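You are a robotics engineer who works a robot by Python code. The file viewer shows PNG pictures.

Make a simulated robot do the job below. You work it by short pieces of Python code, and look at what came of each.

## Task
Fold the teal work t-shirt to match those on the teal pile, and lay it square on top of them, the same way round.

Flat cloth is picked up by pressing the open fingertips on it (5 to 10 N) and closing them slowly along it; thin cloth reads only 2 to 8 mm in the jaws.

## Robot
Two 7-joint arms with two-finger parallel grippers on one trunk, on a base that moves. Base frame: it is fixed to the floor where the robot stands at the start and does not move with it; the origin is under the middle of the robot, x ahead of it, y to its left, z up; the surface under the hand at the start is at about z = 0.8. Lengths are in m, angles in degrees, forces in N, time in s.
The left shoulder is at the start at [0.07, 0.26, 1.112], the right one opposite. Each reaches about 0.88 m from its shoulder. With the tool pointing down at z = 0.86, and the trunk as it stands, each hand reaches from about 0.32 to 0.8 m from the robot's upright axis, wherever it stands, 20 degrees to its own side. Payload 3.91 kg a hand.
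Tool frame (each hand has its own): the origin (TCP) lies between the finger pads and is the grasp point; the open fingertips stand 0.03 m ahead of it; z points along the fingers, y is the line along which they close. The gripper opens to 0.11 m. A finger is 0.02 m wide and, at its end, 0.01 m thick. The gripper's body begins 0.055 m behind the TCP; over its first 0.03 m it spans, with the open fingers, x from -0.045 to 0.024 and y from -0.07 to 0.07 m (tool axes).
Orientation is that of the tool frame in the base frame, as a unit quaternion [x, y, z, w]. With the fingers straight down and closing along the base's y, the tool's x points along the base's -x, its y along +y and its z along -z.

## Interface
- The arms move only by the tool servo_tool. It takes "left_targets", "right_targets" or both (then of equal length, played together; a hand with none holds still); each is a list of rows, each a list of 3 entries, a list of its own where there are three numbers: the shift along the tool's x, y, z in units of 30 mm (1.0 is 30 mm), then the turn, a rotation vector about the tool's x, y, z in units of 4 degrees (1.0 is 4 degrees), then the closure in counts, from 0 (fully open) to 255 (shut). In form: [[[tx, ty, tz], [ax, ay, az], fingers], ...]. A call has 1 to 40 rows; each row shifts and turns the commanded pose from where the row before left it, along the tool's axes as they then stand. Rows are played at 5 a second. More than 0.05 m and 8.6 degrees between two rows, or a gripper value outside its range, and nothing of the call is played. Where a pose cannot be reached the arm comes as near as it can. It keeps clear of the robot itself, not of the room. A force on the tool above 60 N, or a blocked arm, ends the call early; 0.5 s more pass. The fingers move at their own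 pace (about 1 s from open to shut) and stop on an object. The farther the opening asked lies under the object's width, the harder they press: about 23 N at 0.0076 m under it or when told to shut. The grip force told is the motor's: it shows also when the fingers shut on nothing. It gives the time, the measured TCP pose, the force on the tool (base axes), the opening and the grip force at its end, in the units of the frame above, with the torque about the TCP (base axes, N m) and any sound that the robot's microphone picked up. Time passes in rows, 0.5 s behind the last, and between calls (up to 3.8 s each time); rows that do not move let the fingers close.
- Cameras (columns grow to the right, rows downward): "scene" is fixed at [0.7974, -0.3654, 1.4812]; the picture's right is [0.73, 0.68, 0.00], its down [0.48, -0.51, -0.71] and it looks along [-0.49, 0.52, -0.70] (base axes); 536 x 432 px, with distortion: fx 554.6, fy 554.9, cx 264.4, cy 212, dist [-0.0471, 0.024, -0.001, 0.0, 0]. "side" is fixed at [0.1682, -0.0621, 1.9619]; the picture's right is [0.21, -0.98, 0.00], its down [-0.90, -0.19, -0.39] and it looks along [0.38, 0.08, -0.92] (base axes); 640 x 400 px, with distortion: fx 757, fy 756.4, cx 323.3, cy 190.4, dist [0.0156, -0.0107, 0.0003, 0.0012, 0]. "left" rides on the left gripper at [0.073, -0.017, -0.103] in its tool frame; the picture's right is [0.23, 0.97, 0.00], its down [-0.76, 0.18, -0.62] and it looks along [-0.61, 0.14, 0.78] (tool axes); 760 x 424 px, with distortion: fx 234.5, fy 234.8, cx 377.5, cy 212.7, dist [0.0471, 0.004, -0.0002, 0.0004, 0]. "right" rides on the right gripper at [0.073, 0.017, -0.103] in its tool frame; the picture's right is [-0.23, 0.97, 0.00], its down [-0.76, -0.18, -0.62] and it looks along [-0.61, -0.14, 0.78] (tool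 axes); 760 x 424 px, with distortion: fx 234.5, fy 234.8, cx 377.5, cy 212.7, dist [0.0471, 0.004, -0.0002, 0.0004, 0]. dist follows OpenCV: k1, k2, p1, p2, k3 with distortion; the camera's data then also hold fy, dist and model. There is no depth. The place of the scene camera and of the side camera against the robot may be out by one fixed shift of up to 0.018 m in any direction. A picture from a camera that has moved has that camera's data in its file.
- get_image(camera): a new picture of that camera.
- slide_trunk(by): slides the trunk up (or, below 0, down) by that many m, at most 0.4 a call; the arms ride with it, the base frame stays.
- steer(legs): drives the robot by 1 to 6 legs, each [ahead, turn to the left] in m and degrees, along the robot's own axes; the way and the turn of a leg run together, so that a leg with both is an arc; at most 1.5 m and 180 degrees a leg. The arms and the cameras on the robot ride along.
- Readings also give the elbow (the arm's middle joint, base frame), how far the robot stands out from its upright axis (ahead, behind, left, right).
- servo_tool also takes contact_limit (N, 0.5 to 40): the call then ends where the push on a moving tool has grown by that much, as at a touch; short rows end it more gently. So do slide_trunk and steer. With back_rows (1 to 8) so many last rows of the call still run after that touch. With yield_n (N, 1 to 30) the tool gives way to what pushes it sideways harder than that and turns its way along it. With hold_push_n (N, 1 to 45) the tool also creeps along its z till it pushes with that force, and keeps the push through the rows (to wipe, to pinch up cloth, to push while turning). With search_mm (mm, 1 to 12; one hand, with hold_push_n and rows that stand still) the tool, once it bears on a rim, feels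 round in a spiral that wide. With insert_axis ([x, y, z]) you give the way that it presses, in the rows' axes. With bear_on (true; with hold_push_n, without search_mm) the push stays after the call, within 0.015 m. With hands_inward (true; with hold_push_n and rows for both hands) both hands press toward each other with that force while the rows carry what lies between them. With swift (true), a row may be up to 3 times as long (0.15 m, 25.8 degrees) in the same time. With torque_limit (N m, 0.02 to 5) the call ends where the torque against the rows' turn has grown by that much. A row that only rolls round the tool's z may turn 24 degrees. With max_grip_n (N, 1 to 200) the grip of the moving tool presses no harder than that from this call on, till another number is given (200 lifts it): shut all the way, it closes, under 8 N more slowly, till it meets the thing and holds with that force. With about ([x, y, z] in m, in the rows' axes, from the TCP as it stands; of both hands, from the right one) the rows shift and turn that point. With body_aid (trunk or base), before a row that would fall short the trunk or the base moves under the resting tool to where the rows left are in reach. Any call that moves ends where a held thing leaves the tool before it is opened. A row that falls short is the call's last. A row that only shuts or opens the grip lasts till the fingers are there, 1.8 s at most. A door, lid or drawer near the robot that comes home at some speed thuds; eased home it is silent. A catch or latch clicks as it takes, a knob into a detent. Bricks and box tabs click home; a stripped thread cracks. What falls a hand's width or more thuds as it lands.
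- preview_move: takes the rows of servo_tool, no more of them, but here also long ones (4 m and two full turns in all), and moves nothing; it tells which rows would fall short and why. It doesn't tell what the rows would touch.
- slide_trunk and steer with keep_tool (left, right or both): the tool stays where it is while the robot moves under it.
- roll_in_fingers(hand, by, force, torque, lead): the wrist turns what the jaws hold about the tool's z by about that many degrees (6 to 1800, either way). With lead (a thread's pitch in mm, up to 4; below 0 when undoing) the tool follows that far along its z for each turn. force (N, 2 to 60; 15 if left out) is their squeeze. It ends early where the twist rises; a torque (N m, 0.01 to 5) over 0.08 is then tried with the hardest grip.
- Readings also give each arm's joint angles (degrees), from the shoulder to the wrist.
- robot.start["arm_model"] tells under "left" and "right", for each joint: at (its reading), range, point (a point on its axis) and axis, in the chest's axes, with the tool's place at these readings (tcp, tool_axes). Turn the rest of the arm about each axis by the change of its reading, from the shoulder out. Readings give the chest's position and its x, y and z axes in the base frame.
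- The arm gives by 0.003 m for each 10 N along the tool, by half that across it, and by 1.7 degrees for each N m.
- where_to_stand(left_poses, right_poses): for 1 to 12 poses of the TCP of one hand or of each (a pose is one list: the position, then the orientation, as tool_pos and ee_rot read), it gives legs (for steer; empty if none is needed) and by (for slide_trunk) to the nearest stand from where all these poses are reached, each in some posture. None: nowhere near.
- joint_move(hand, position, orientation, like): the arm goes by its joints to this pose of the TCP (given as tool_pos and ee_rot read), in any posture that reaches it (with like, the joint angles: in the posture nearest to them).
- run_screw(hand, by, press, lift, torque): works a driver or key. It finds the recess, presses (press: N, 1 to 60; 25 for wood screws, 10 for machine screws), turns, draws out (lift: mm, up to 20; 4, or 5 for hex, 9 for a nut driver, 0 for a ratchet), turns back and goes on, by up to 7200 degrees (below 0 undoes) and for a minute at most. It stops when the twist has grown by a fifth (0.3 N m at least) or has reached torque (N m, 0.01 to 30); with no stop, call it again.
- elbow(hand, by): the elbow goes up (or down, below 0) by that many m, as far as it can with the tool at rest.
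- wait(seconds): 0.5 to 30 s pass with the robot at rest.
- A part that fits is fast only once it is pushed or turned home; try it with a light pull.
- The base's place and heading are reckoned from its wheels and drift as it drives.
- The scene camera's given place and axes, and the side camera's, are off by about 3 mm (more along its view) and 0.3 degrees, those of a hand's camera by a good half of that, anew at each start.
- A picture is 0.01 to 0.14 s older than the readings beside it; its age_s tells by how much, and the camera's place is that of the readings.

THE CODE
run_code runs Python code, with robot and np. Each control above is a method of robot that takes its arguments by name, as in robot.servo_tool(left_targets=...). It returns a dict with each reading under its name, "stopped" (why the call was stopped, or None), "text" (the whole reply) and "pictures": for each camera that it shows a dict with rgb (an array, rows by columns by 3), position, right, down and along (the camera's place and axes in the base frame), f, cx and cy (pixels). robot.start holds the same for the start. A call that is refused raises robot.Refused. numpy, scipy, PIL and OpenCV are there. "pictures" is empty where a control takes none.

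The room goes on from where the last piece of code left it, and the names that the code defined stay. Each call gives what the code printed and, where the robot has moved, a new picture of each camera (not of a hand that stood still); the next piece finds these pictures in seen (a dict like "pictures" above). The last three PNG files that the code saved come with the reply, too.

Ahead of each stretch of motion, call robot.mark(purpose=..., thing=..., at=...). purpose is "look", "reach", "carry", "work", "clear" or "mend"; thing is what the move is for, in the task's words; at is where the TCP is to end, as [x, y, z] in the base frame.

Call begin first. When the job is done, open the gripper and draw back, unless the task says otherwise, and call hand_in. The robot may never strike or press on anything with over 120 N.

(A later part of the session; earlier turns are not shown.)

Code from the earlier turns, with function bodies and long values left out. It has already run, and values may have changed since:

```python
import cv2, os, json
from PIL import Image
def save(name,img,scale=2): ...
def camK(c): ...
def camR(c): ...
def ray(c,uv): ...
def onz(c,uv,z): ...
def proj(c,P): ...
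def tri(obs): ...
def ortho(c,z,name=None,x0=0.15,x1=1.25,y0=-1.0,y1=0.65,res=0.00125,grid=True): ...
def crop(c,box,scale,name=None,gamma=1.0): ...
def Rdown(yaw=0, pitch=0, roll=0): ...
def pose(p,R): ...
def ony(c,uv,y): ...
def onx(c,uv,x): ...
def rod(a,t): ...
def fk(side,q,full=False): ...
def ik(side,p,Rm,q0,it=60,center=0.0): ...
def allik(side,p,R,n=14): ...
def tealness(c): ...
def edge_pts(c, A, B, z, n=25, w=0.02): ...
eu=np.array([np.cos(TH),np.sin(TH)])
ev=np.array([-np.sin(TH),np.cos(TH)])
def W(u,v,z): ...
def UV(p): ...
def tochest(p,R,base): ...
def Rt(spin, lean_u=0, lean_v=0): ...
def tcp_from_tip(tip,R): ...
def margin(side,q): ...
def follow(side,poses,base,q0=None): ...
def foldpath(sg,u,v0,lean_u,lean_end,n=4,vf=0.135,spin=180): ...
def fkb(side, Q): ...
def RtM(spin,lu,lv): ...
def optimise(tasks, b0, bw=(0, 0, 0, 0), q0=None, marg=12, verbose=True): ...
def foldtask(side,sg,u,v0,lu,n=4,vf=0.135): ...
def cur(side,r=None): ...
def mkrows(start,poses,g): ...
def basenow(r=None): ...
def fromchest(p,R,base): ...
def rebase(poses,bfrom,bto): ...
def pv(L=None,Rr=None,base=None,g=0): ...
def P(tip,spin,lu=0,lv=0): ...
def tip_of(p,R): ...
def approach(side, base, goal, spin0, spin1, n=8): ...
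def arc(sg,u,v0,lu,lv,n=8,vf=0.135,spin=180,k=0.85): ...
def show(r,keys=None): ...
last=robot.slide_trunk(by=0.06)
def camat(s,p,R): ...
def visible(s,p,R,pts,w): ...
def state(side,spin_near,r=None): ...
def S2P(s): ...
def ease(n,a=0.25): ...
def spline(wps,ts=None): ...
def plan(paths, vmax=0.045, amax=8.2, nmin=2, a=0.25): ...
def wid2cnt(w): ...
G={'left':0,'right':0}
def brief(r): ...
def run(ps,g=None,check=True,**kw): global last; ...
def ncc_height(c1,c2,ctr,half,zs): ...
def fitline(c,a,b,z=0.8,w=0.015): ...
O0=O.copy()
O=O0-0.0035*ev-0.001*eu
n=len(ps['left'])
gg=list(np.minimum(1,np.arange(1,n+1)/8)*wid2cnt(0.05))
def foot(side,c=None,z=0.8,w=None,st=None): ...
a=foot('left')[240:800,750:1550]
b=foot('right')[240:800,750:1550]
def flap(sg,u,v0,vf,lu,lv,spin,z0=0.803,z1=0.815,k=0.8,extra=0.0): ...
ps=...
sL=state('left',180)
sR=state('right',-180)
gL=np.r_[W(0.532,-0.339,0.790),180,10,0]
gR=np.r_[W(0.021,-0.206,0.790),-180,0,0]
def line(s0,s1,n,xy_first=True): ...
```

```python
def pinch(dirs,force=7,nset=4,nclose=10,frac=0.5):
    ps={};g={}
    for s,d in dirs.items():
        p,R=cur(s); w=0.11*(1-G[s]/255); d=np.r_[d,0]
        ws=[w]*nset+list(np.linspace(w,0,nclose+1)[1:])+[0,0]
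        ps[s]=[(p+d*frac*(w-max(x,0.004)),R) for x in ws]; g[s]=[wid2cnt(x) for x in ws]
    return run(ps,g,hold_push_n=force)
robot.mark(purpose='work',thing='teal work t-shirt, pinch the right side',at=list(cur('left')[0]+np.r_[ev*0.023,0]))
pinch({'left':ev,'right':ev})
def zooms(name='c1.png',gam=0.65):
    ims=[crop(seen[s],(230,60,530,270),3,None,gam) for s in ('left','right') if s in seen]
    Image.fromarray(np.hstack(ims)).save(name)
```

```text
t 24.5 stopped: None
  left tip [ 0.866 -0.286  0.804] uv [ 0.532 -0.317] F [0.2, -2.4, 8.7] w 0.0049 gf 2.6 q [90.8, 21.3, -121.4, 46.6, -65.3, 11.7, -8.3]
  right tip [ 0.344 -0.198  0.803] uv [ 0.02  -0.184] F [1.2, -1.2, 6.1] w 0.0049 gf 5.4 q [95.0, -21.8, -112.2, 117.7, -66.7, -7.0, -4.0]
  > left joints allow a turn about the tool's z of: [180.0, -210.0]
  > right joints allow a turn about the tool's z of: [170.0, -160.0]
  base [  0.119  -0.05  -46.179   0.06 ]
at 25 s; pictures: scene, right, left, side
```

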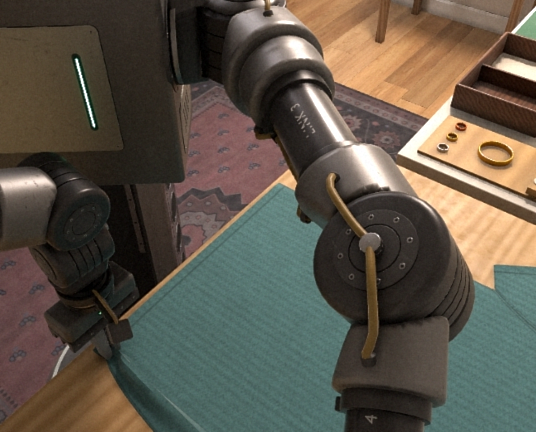

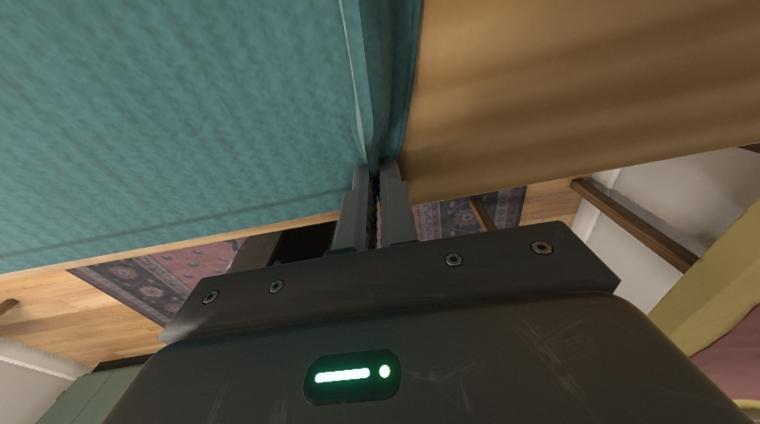

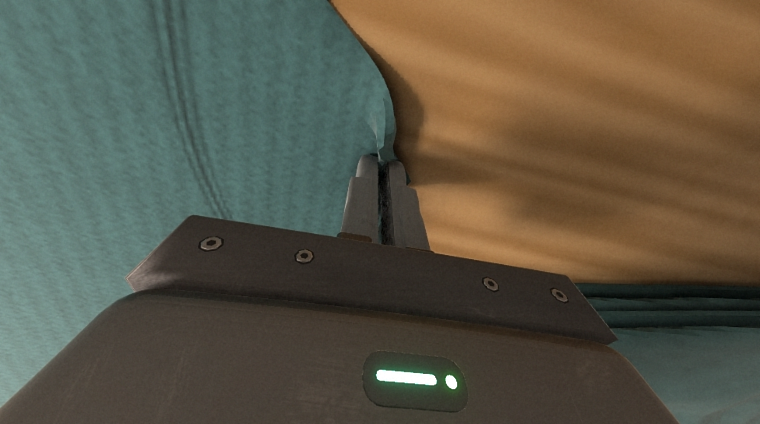

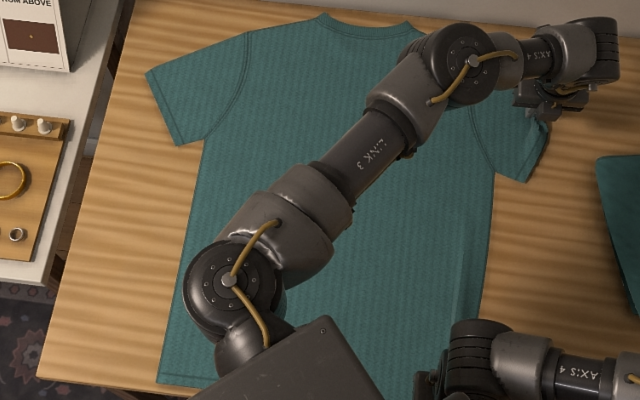

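```python
def flap2(sg,s0,vf,H,lu,lv,z1,du=0.0):
    u0,v0=UV(s0[:3]); r=abs(v0)-vf
    def f(t):
        return np.r_[W(u0+du*t,sg*(vf+r*np.cos(np.pi*t)),s0[2]+(z1-s0[2])*t+H*np.sin(np.pi*t)),s0[3],np.interp(t,np.linspace(0,1,len(lu)+1),[s0[4]]+lu),np.interp(t,np.linspace(0,1,len(lv)+1),[s0[5]]+lv)]
    return f
fL=flap2(-1,state('left',180),0.143,0.15,[8,5,5],[-10,-22,-30],0.816)
fR=flap2(-1,state('right',-180),0.143,0.05,[0,0,0],[3,6,8],0.816)
full=plan({'left':fL,'right':fR}); print(pv(full['left'],full['right']))
ps=plan({'left':lambda t:fL(0.55*t),'right':lambda t:fR(0.55*t)},vmax=0.032)
for s in ps: ps[s]=[cur(s)]+ps[s]
robot.mark(purpose='work',thing='teal work t-shirt, fold the right side in',at=list(full['left'][-1][0]))
run(ps)
```

```text
every row is in reach
t 27.8 stopped: None
  left tip [ 0.849 -0.085  0.954] uv [ 0.533 -0.115] F [-0.3, -0.3, -0.3] w 0.0036 gf 23.0 q [113.7, 70.0, -110.7, 98.9, -72.1, 5.0, -8.0]
  right tip [ 0.341 -0.151  0.857] uv [ 0.021 -0.136] F [0.2, -0.5, -0.2] w 0.0047 gf 5.0 q [99.6, -23.1, -102.3, 120.5, -66.9, -0.5, 1.4]
  > left joints allow a turn about the tool's z of: [160.0, -180.0]
  > right joints allow a turn about the tool's z of: [170.0, -120.0]
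  base [  0.12   -0.05  -46.179   0.06 ]
at 28 s; pictures: scene, right, left, side
```

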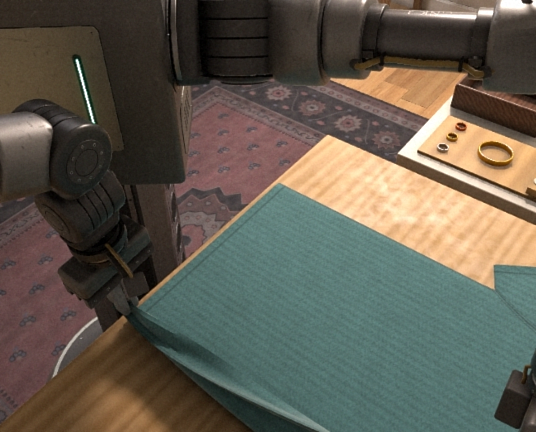

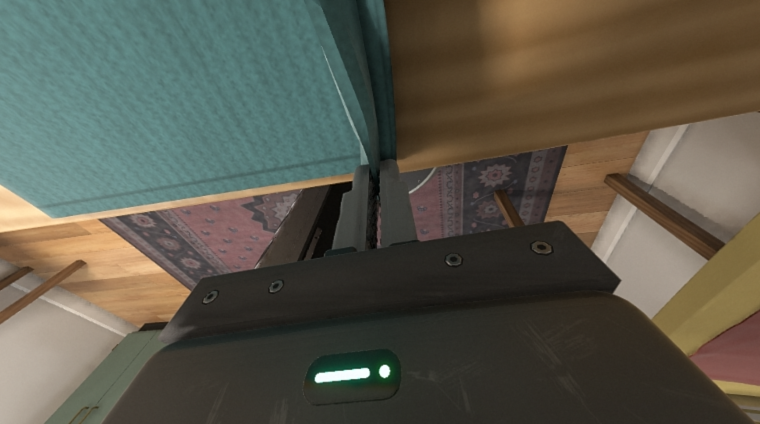

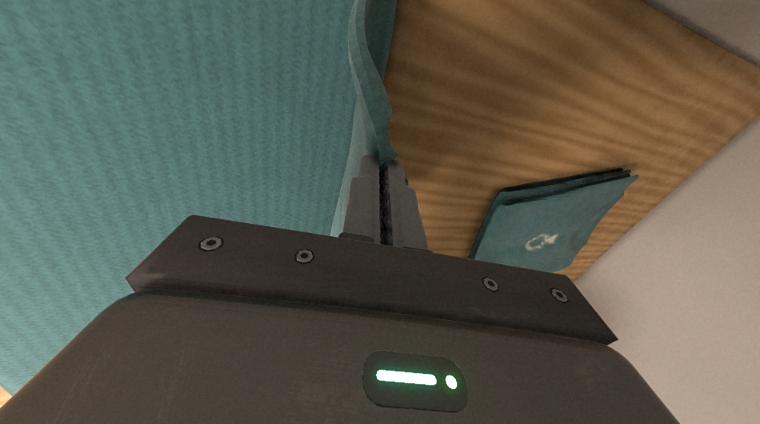

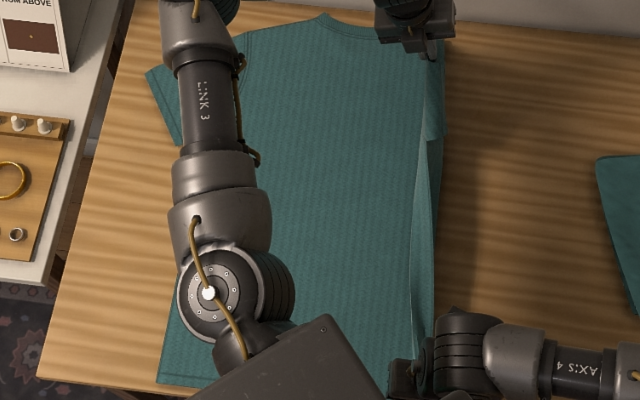

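```python
P3=dict(seen)
ps=plan({'left':lambda t:fL(0.55+0.45*t),'right':lambda t:fR(0.55+0.45*t)},vmax=0.028)
run(ps)
crop(seen['side'],(200,0,520,400),3,'c1.png',0.7)
crop(seen['scene'],(60,200,460,432),3,'c2.png',0.7)
```

```text
t 31.5 stopped: None
  left tip [0.835 0.06  0.816] uv [0.532 0.03 ] F [-0.4, -0.6, 0.6] w 0.0035 gf 22.8 q [103.8, 95.2, -124.9, 98.6, -41.7, 8.9, -32.8]
  right tip [ 0.336 -0.117  0.816] uv [ 0.019 -0.102] F [0.6, -0.2, 0.7] w 0.0047 gf 5.3 q [78.8, -23.3, -97.8, 115.8, -82.9, -10.7, -2.7]
  > left joints allow a turn about the tool's z of: [140.0, -200.0]
  > right joints allow a turn about the tool's z of: [170.0, -170.0]
  base [  0.12   -0.05  -46.179   0.061]
at 32 s; pictures: scene, right, left, side, c1.png, c2.png
```

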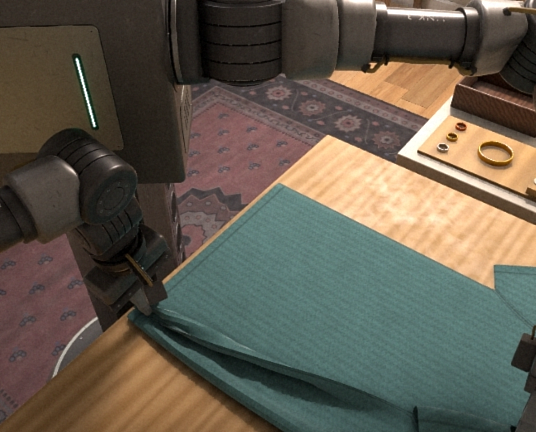

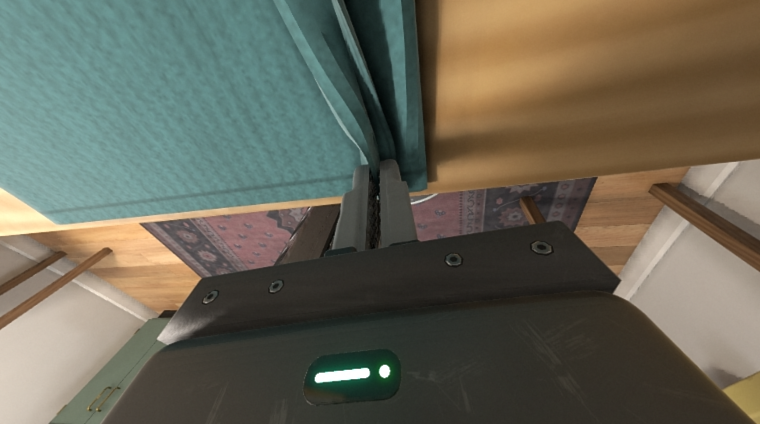

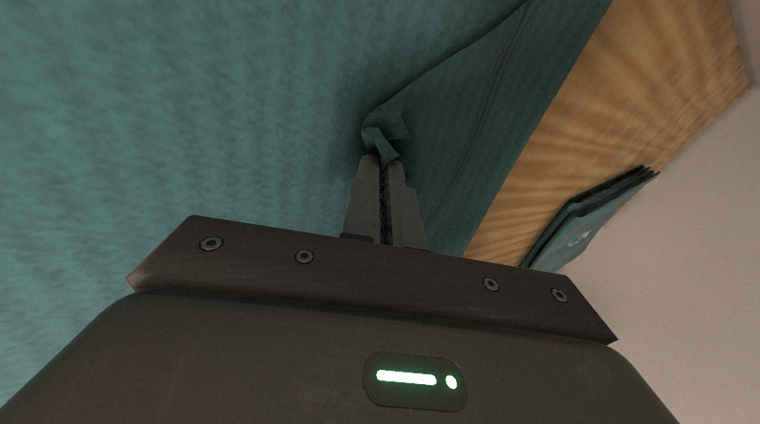

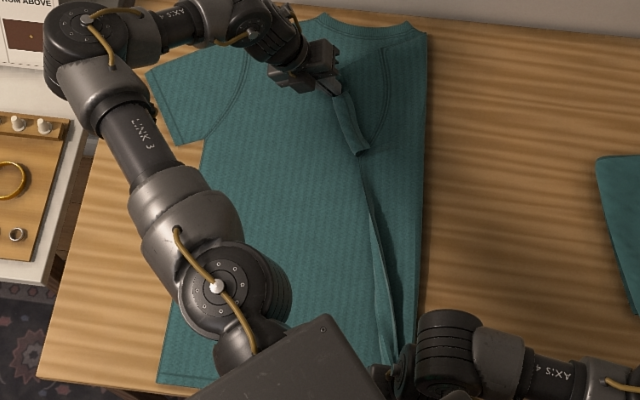

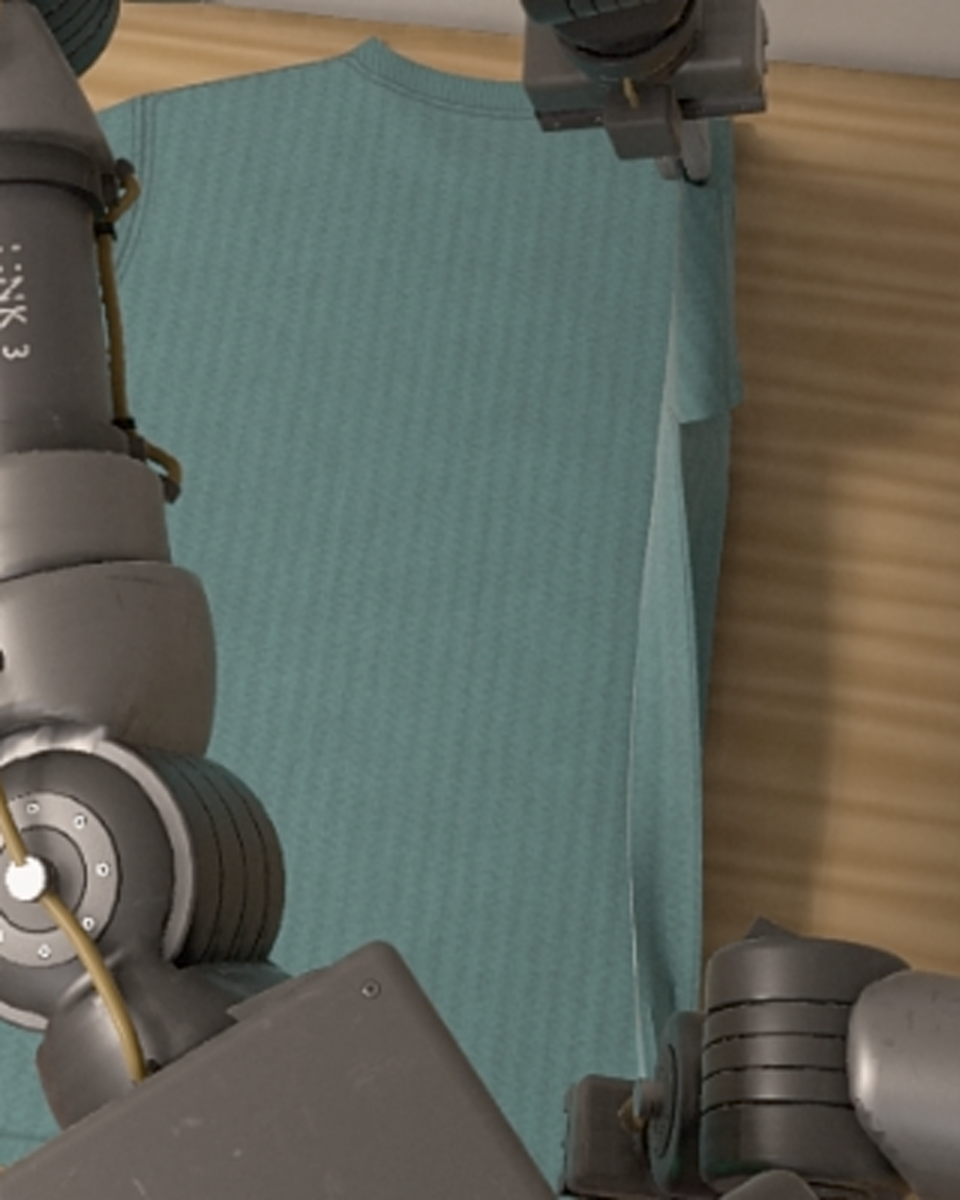

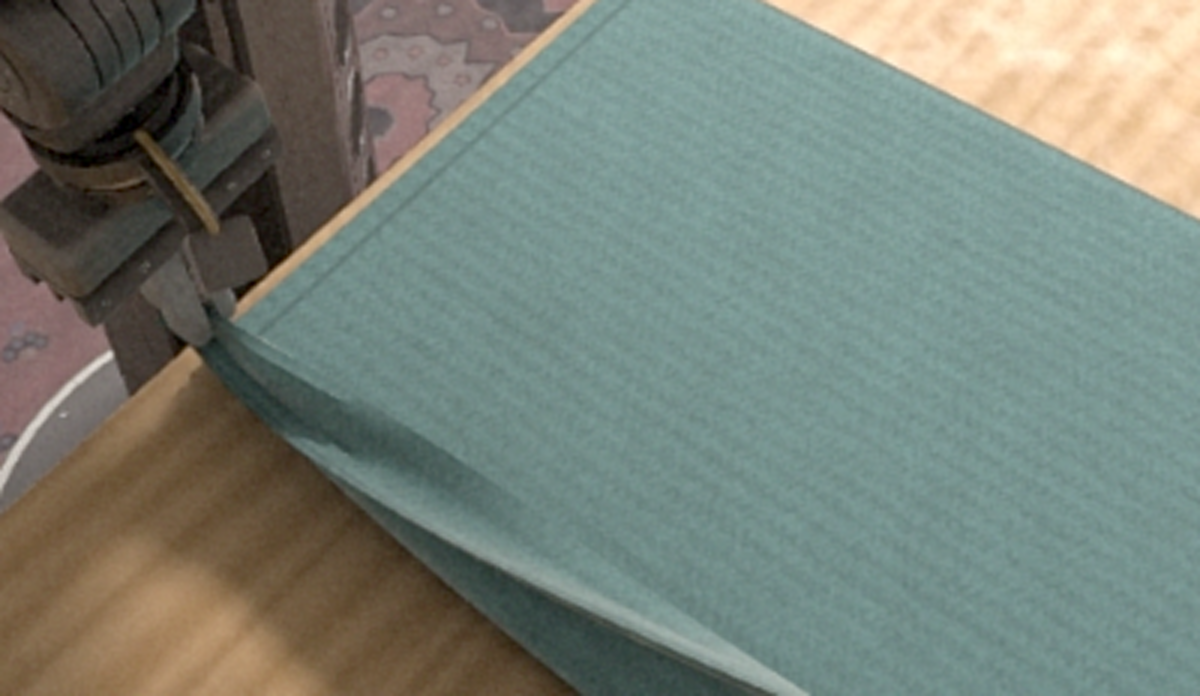

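```python
P4=dict(seen)
SOFF_now=np.array([-0.0017,0.004,0])   # side camera -> present odometry frame
def shifted(c,off): d=dict(c); d['position']=np.array(c['position'])+off; return d
def orthoUV(c,z,u0=-0.08,u1=0.76,v0=-0.42,v1=0.42,res=0.001,gam=0.7,step=0.05):
    us=np.arange(u1,u0,-res); vs=np.arange(v1,v0,-res); U,V=np.meshgrid(us,vs,indexing='ij')
    X=O+U[...,None]*eu+V[...,None]*ev; uv=proj(c,np.dstack([X,np.full(U.shape,z)])).astype(np.float32)
    im=cv2.remap((255*(c['rgb']/255.)**gam).astype(np.uint8),uv[...,0],uv[...,1],cv2.INTER_CUBIC); ov=im.copy()
    for u in np.arange(np.ceil(u0/step)*step,u1,step):
        r=int(round((u1-u)/res)); cv2.line(ov,(0,r),(im.shape[1],r),(255,255,255),1)
        for I in (im,ov): cv2.putText(I,'%.2f'%u,(2,r-2),0,0.4,(255,255,0),1)
    for v in np.arange(np.ceil(v0/step)*step,v1,step):
        q=int(round((v1-v)/res)); cv2.line(ov,(q,0),(q,im.shape[0]),(255,255,255),1)
        for I in (im,ov): cv2.putText(I,'%.2f'%v,(q+2,12),0,0.4,(255,255,0),1)
    return cv2.addWeighted(im,0.8,ov,0.2,0)
cs=shifted(seen['side'],SOFF_now)
Image.fromarray(orthoUV(cs,0.803,res=0.0008)).save('c1.png')
crop(seen['scene'],(100,250,460,432),4,'c2.png',0.7)
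zooms('c3.png')
print('fold',fitline(cs,(0.15,-0.135),(0.62,-0.135),0.805,0.025)[::3])
print('left',fitline(cs,(0.01,0.2485),(0.39,0.2485),0.802))
print('right cam',[UV(onz(seen['right'],uv,0.807)) for uv in [(415,5),(421,100),(426,185)]])
print(last['t'],G)
```

```text
fold [[ 0.15  -0.116]
 [ 0.209 -0.15 ]
 [ 0.268 -0.149]
 [ 0.326 -0.149]
 [ 0.385 -0.139]
 [ 0.444 -0.142]
 [ 0.502 -0.139]
 [ 0.561 -0.135]
 [ 0.62  -0.132]]
left [[0.01  0.245]
 [0.026 0.246]
 [0.042 0.245]
 [0.058 0.245]
 [0.073 0.245]
 [0.089 0.245]
 [0.105 0.245]
 [0.121 0.245]
 [0.358 0.245]
 [0.374 0.246]
 [0.39  0.246]]
right cam [array([ 0.092, -0.135]), array([ 0.055, -0.133]), array([ 0.   , -0.131])]
31.5 {'left': 255.0, 'right': 255.0}
at 32 s; pictures: c1.png, c2.png, c3.png
```

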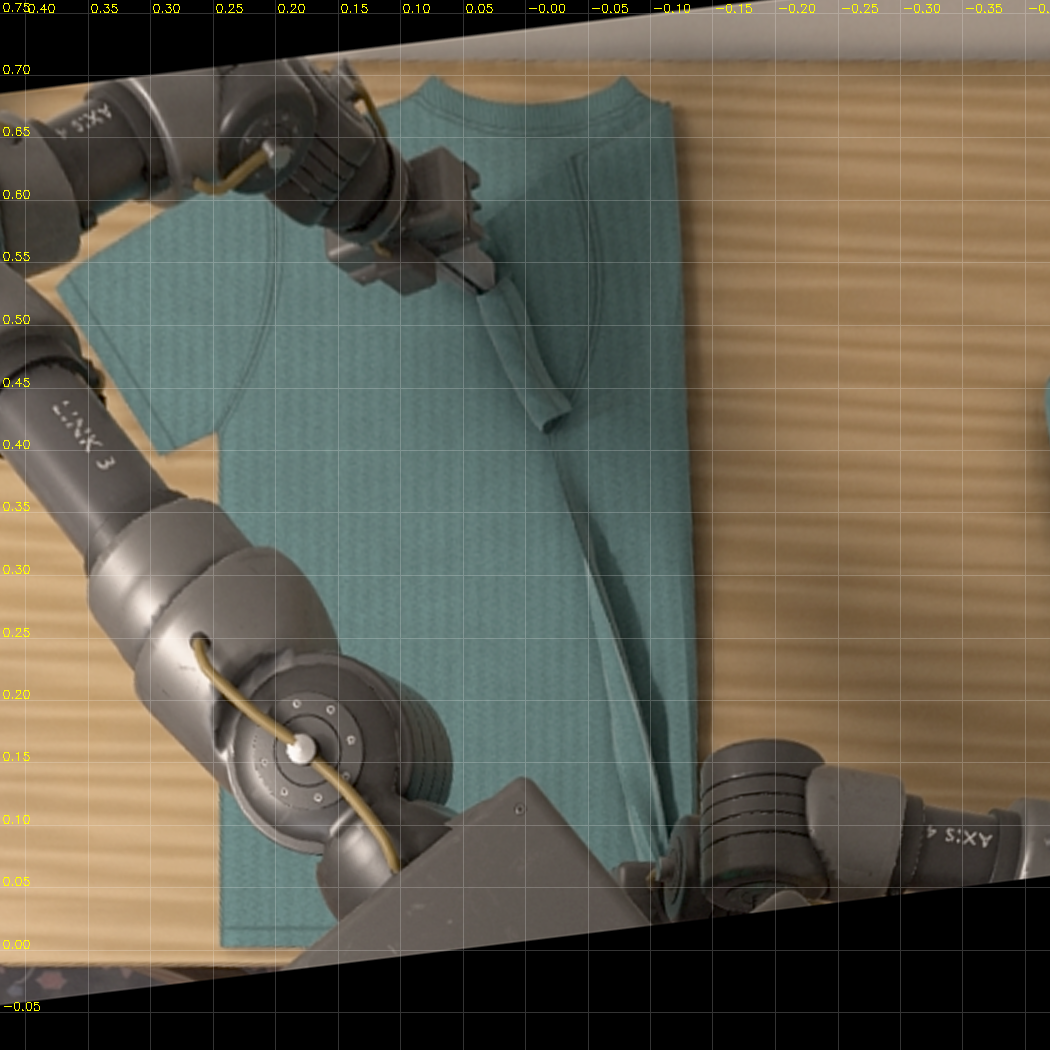

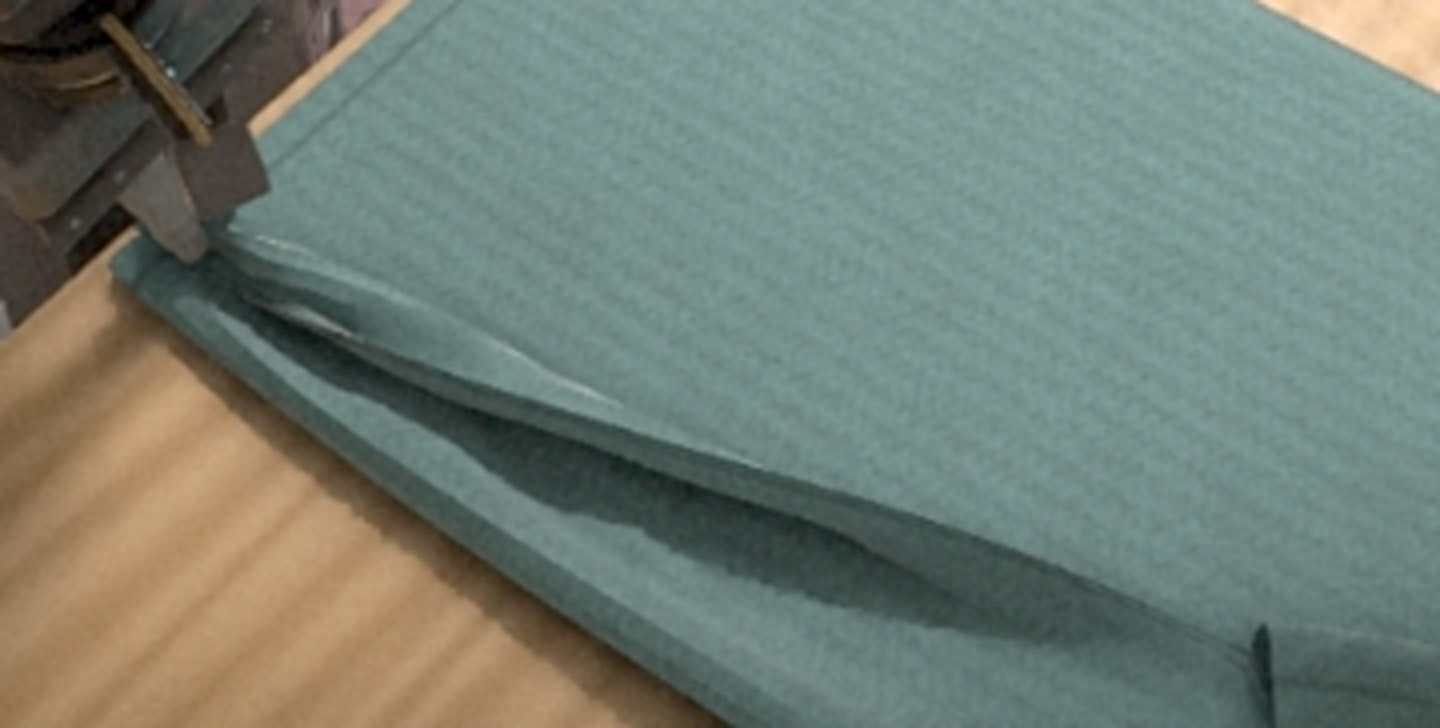

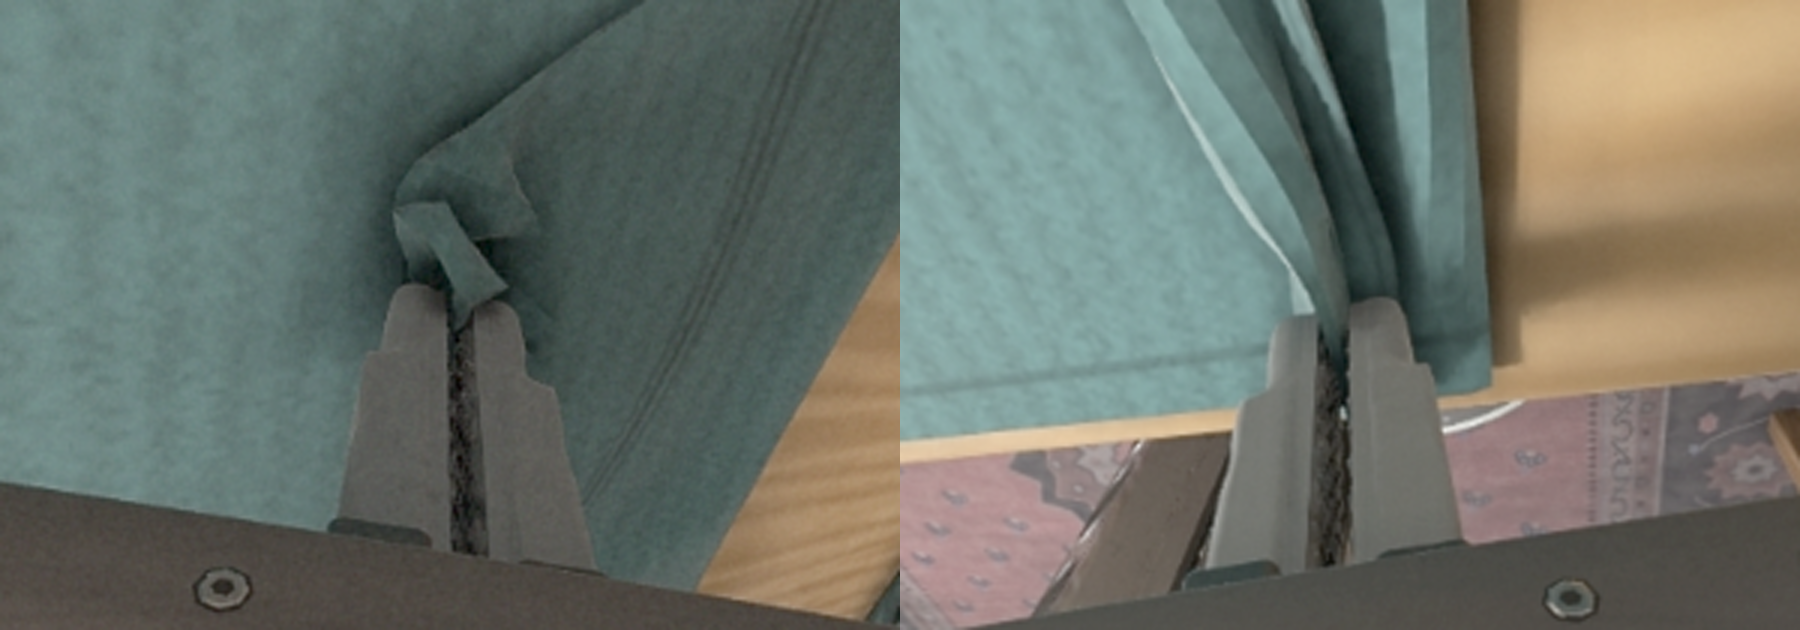

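```python
def wp(u,v,z,spin,lu,lv): return np.r_[W(u,v,z),spin,lu,lv]
sL=state('left',180); sR=state('right',-180)
ts=[0,0.25,0.45,0.58,0.8,1]
fL=spline([sL,wp(0.537,-0.012,0.895,180,5,-24),wp(0.543,-0.075,0.928,180,5,-20),wp(0.546,-0.088,0.912,180,5,-20),wp(0.546,-0.03,0.868,180,5,-25),wp(0.545,0.001,0.816,180,5,-30)],ts)
fR=spline([sR,wp(0.02,-0.112,0.832,-180,0,7),wp(0.021,-0.132,0.842,-180,0,5),wp(0.022,-0.138,0.836,-180,0,5),wp(0.022,-0.122,0.826,-180,0,6),wp(0.021,-0.112,0.816,-180,0,7)],ts)
ps=plan({'left':fL,'right':fR},vmax=0.035); print(len(ps['left']))
robot.mark(purpose='mend',thing='teal work t-shirt, right fold line',at=list(ps['left'][-1][0]))
run(ps)
c=robot.get_image(camera='side')['pictures']['side']
Image.fromarray(orthoUV(shifted(c,SOFF_now),0.803,res=0.0008)).save('c1.png')
```

```text
16
t 35.1 stopped: None
  left tip [0.851 0.032 0.816] uv [0.545 0.001] F [-0.4, -0.3, 0.7] w 0.0035 gf 22.5 q [96.6, 90.0, -119.7, 96.3, -38.8, 9.4, -30.0]
  right tip [ 0.339 -0.127  0.816] uv [ 0.021 -0.112] F [0.9, -0.7, 0.8] w 0.0048 gf 5.2 q [82.2, -23.7, -99.9, 115.7, -80.3, -9.2, -2.4]
  > left joints allow a turn about the tool's z of: [140.0, -200.0]
  > right joints allow a turn about the tool's z of: [170.0, -170.0]
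  base [  0.12   -0.049 -46.179   0.06 ]
at 35 s; pictures: scene, right, left, side, c1.png
```

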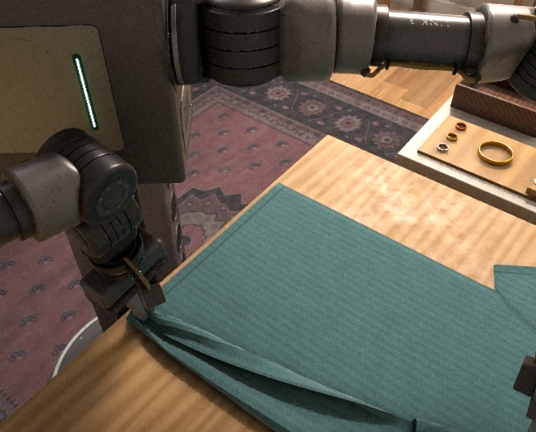

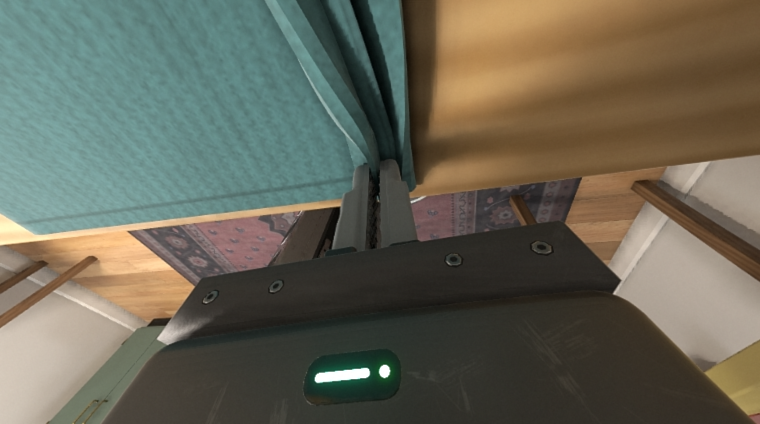

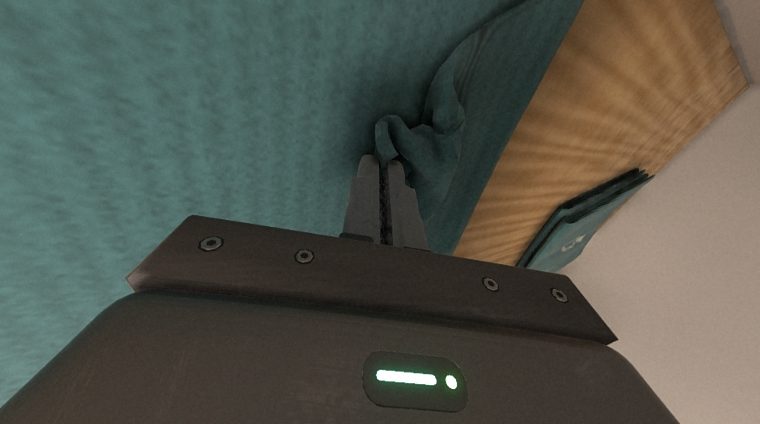

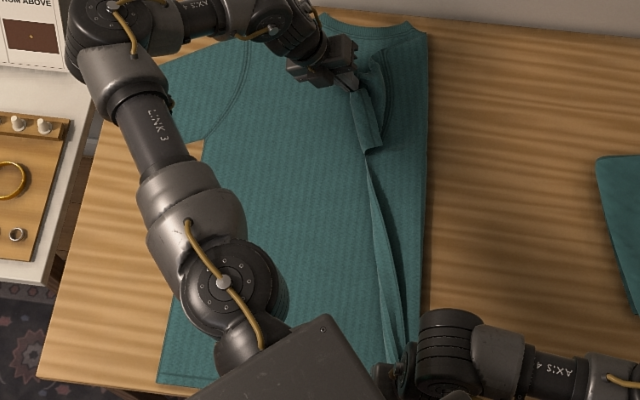

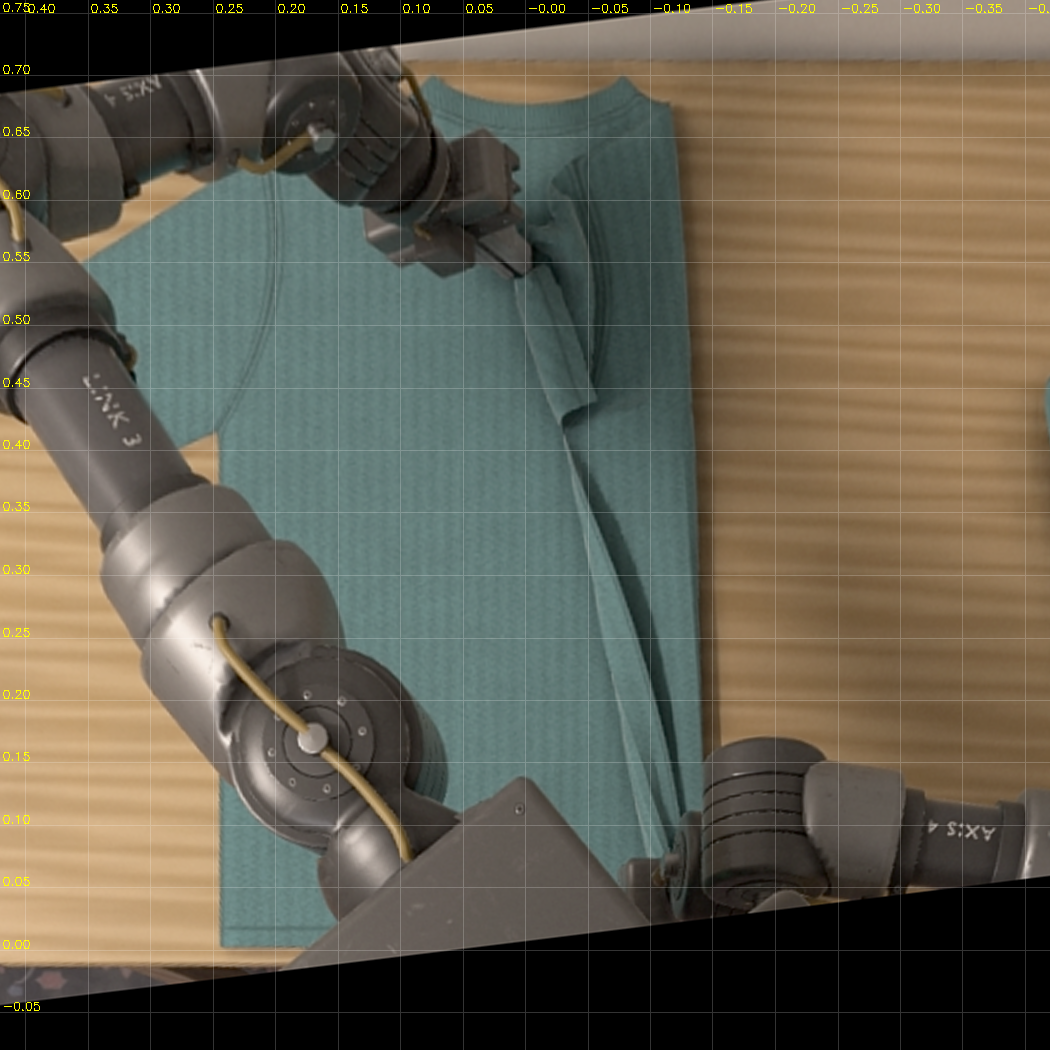

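```python
sL=state('left',180); sR=state('right',-180)
L=[wp(0.542,0.008,0.820,180,5,-30),wp(0.537,0.019,0.822,180,5,-30),wp(0.533,0.027,0.819,180,5,-30),wp(0.532,0.030,0.817,180,5,-30)]
Rr=[wp(0.021,-0.111,0.816,-180,0,7),wp(0.021,-0.109,0.816,-180,0,8),wp(0.021,-0.107,0.816,-180,0,8),wp(0.021,-0.106,0.816,-180,0,9)]
g=[255]*4
for t in np.linspace(0,1,6)[1:]:
    w=0.015+0.035*(t-0.2)/0.8
    L.append(wp(0.532,0.030+0.026*t,0.817+0.011*t,180,5,-30)); Rr.append(wp(0.021,-0.106+0.027*t,0.816+0.011*t,-180,0,9+8*t)); g.append(wid2cnt(w))
robot.mark(purpose='clear',thing='teal work t-shirt, right side',at=list(S2P(L[-1])[0]))
run({'left':[S2P(s) for s in L],'right':[S2P(s) for s in Rr]},{'left':g,'right':g})
def snap(*cams): return {k:robot.get_image(camera=k)['pictures'][k] for k in cams}
now=snap('side','scene')
Image.fromarray(orthoUV(shifted(now['side'],SOFF_now),0.803,res=0.0008)).save('c1.png')
crop(now['scene'],(100,250,460,432),4,'c2.png',0.7)
```

```text
t 37.5 stopped: None
  left tip [0.833 0.084 0.828] uv [0.532 0.055] F [0.2, -0.2, 0.0] w 0.0502 gf 0.0 q [97.6, 98.6, -115.7, 98.9, -45.3, 10.6, -35.7]
  right tip [ 0.335 -0.094  0.827] uv [ 0.021 -0.079] F [0.1, -0.2, 0.2] w 0.0499 gf 0.0 q [83.9, -20.7, -100.6, 117.1, -67.9, -7.3, -6.0]
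  > left joints allow a turn about the tool's z of: [130.0, -210.0]
  > right joints allow a turn about the tool's z of: [180.0, -100.0]
  base [  0.12   -0.049 -46.179   0.06 ]
at 38 s; pictures: scene, right, left, side, c1.png, c2.png
```

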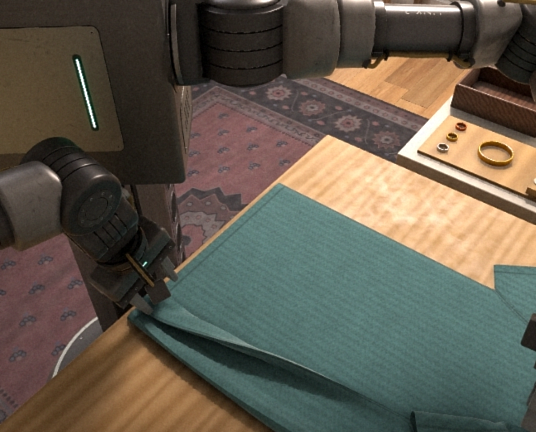

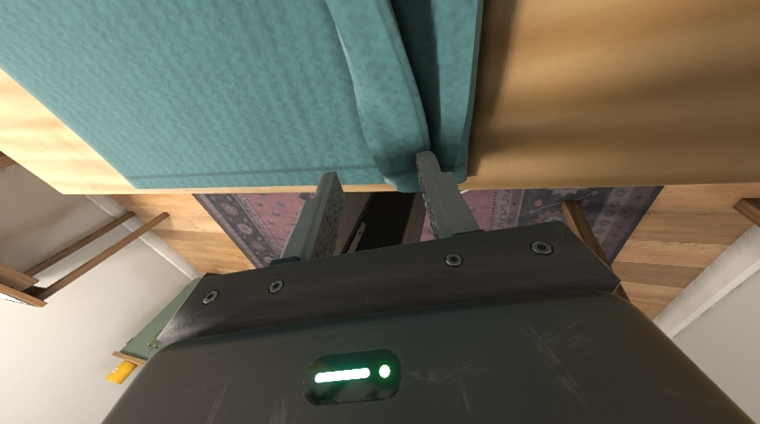

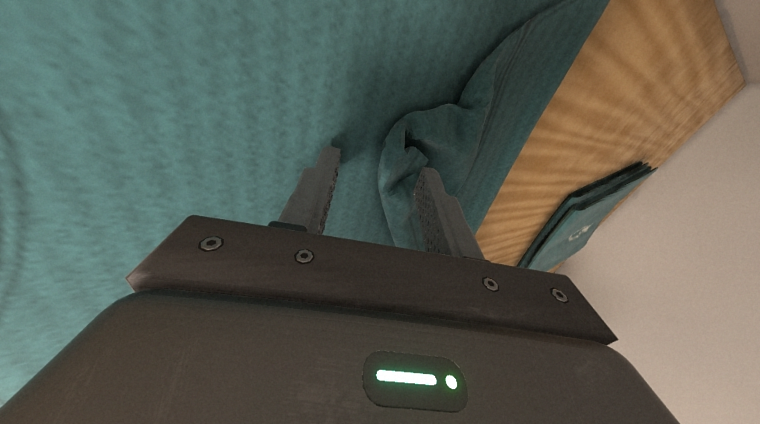

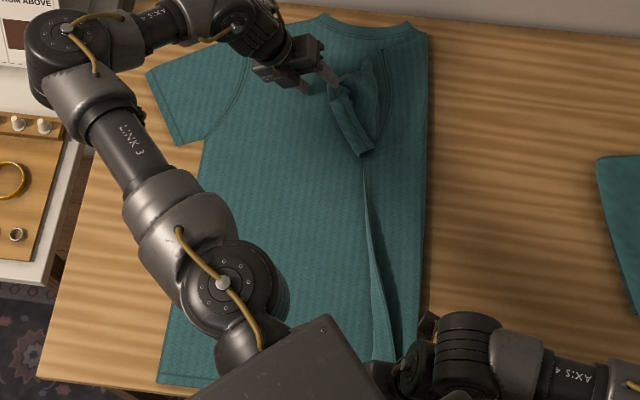

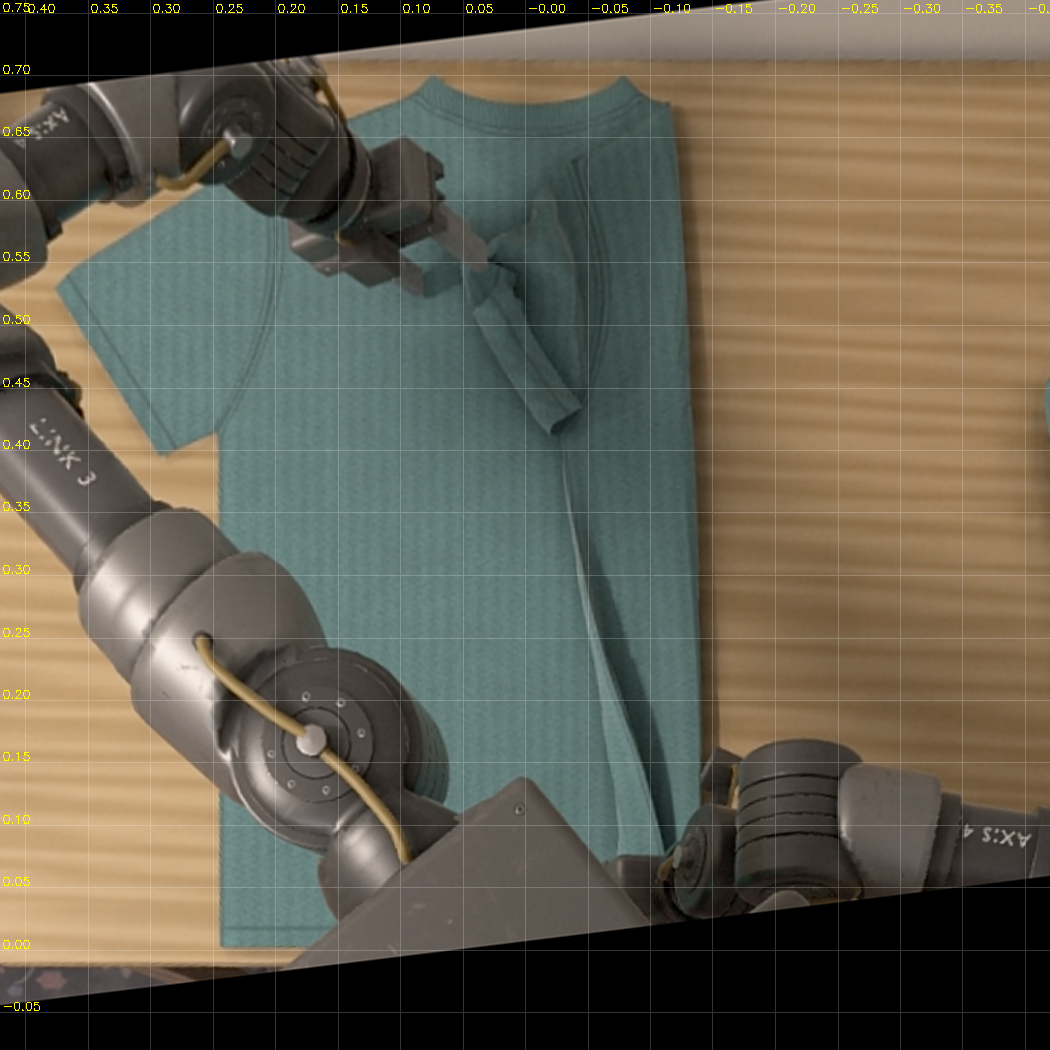

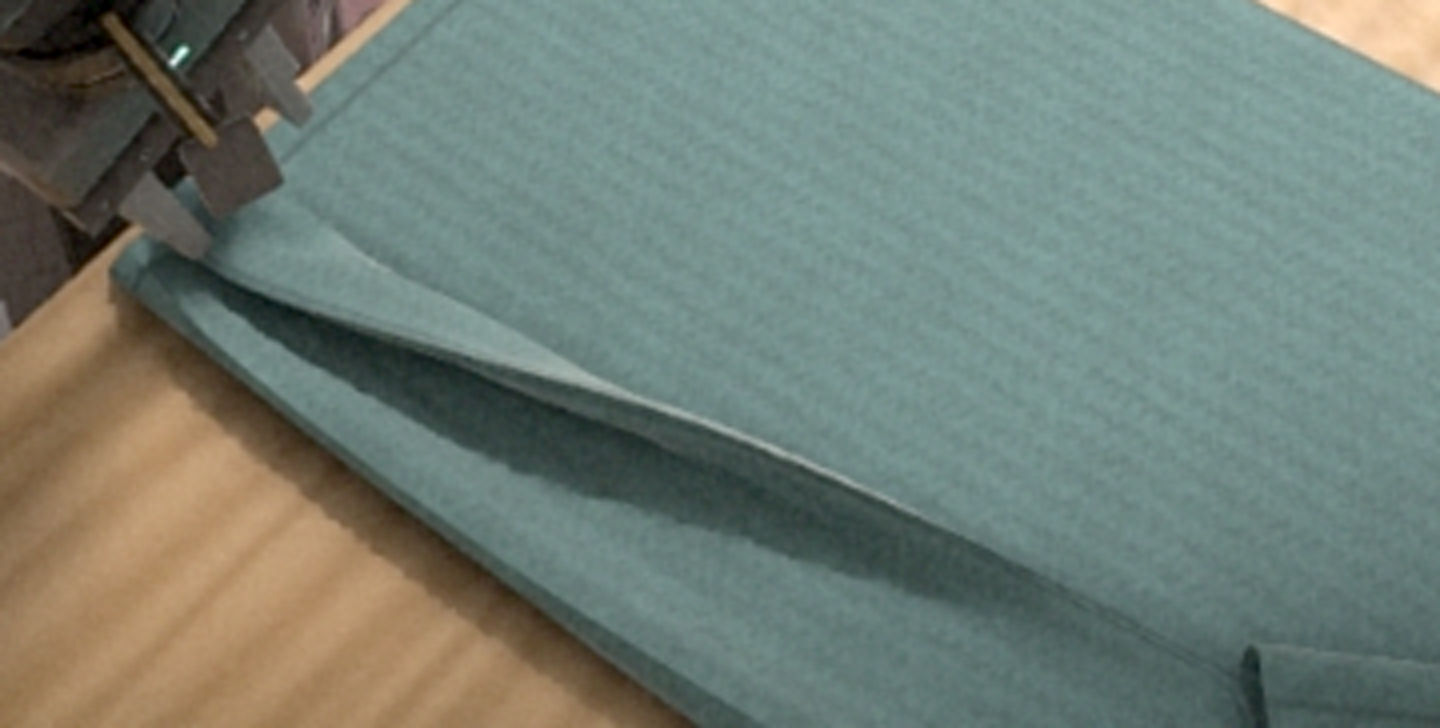

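```python
P5=dict(seen)
def enh(c,box,scale,name=None):
    x0,y0,x1,y1=box; im=c['rgb'][y0:y1,x0:x1].astype(float); g=im.mean(2)
    lo,hi=np.percentile(g,0.5),np.percentile(g,96)
    im=np.clip((im-lo*0.7)/(hi*1.1-lo*0.7),0,1)**0.8*255
    im=cv2.resize(im.astype(np.uint8),None,fx=scale,fy=scale,interpolation=cv2.INTER_CUBIC)
    if name: Image.fromarray(im).save(name)
    return im
enh(seen['left'],(320,20,540,260),4,'c1.png')
enh(seen['side'],(300,40,430,180),7,'c2.png')
enh(seen['right'],(300,0,500,210),4,'c3.png')
```

```text
at 38 s; pictures: c1.png, c2.png, c3.png
```

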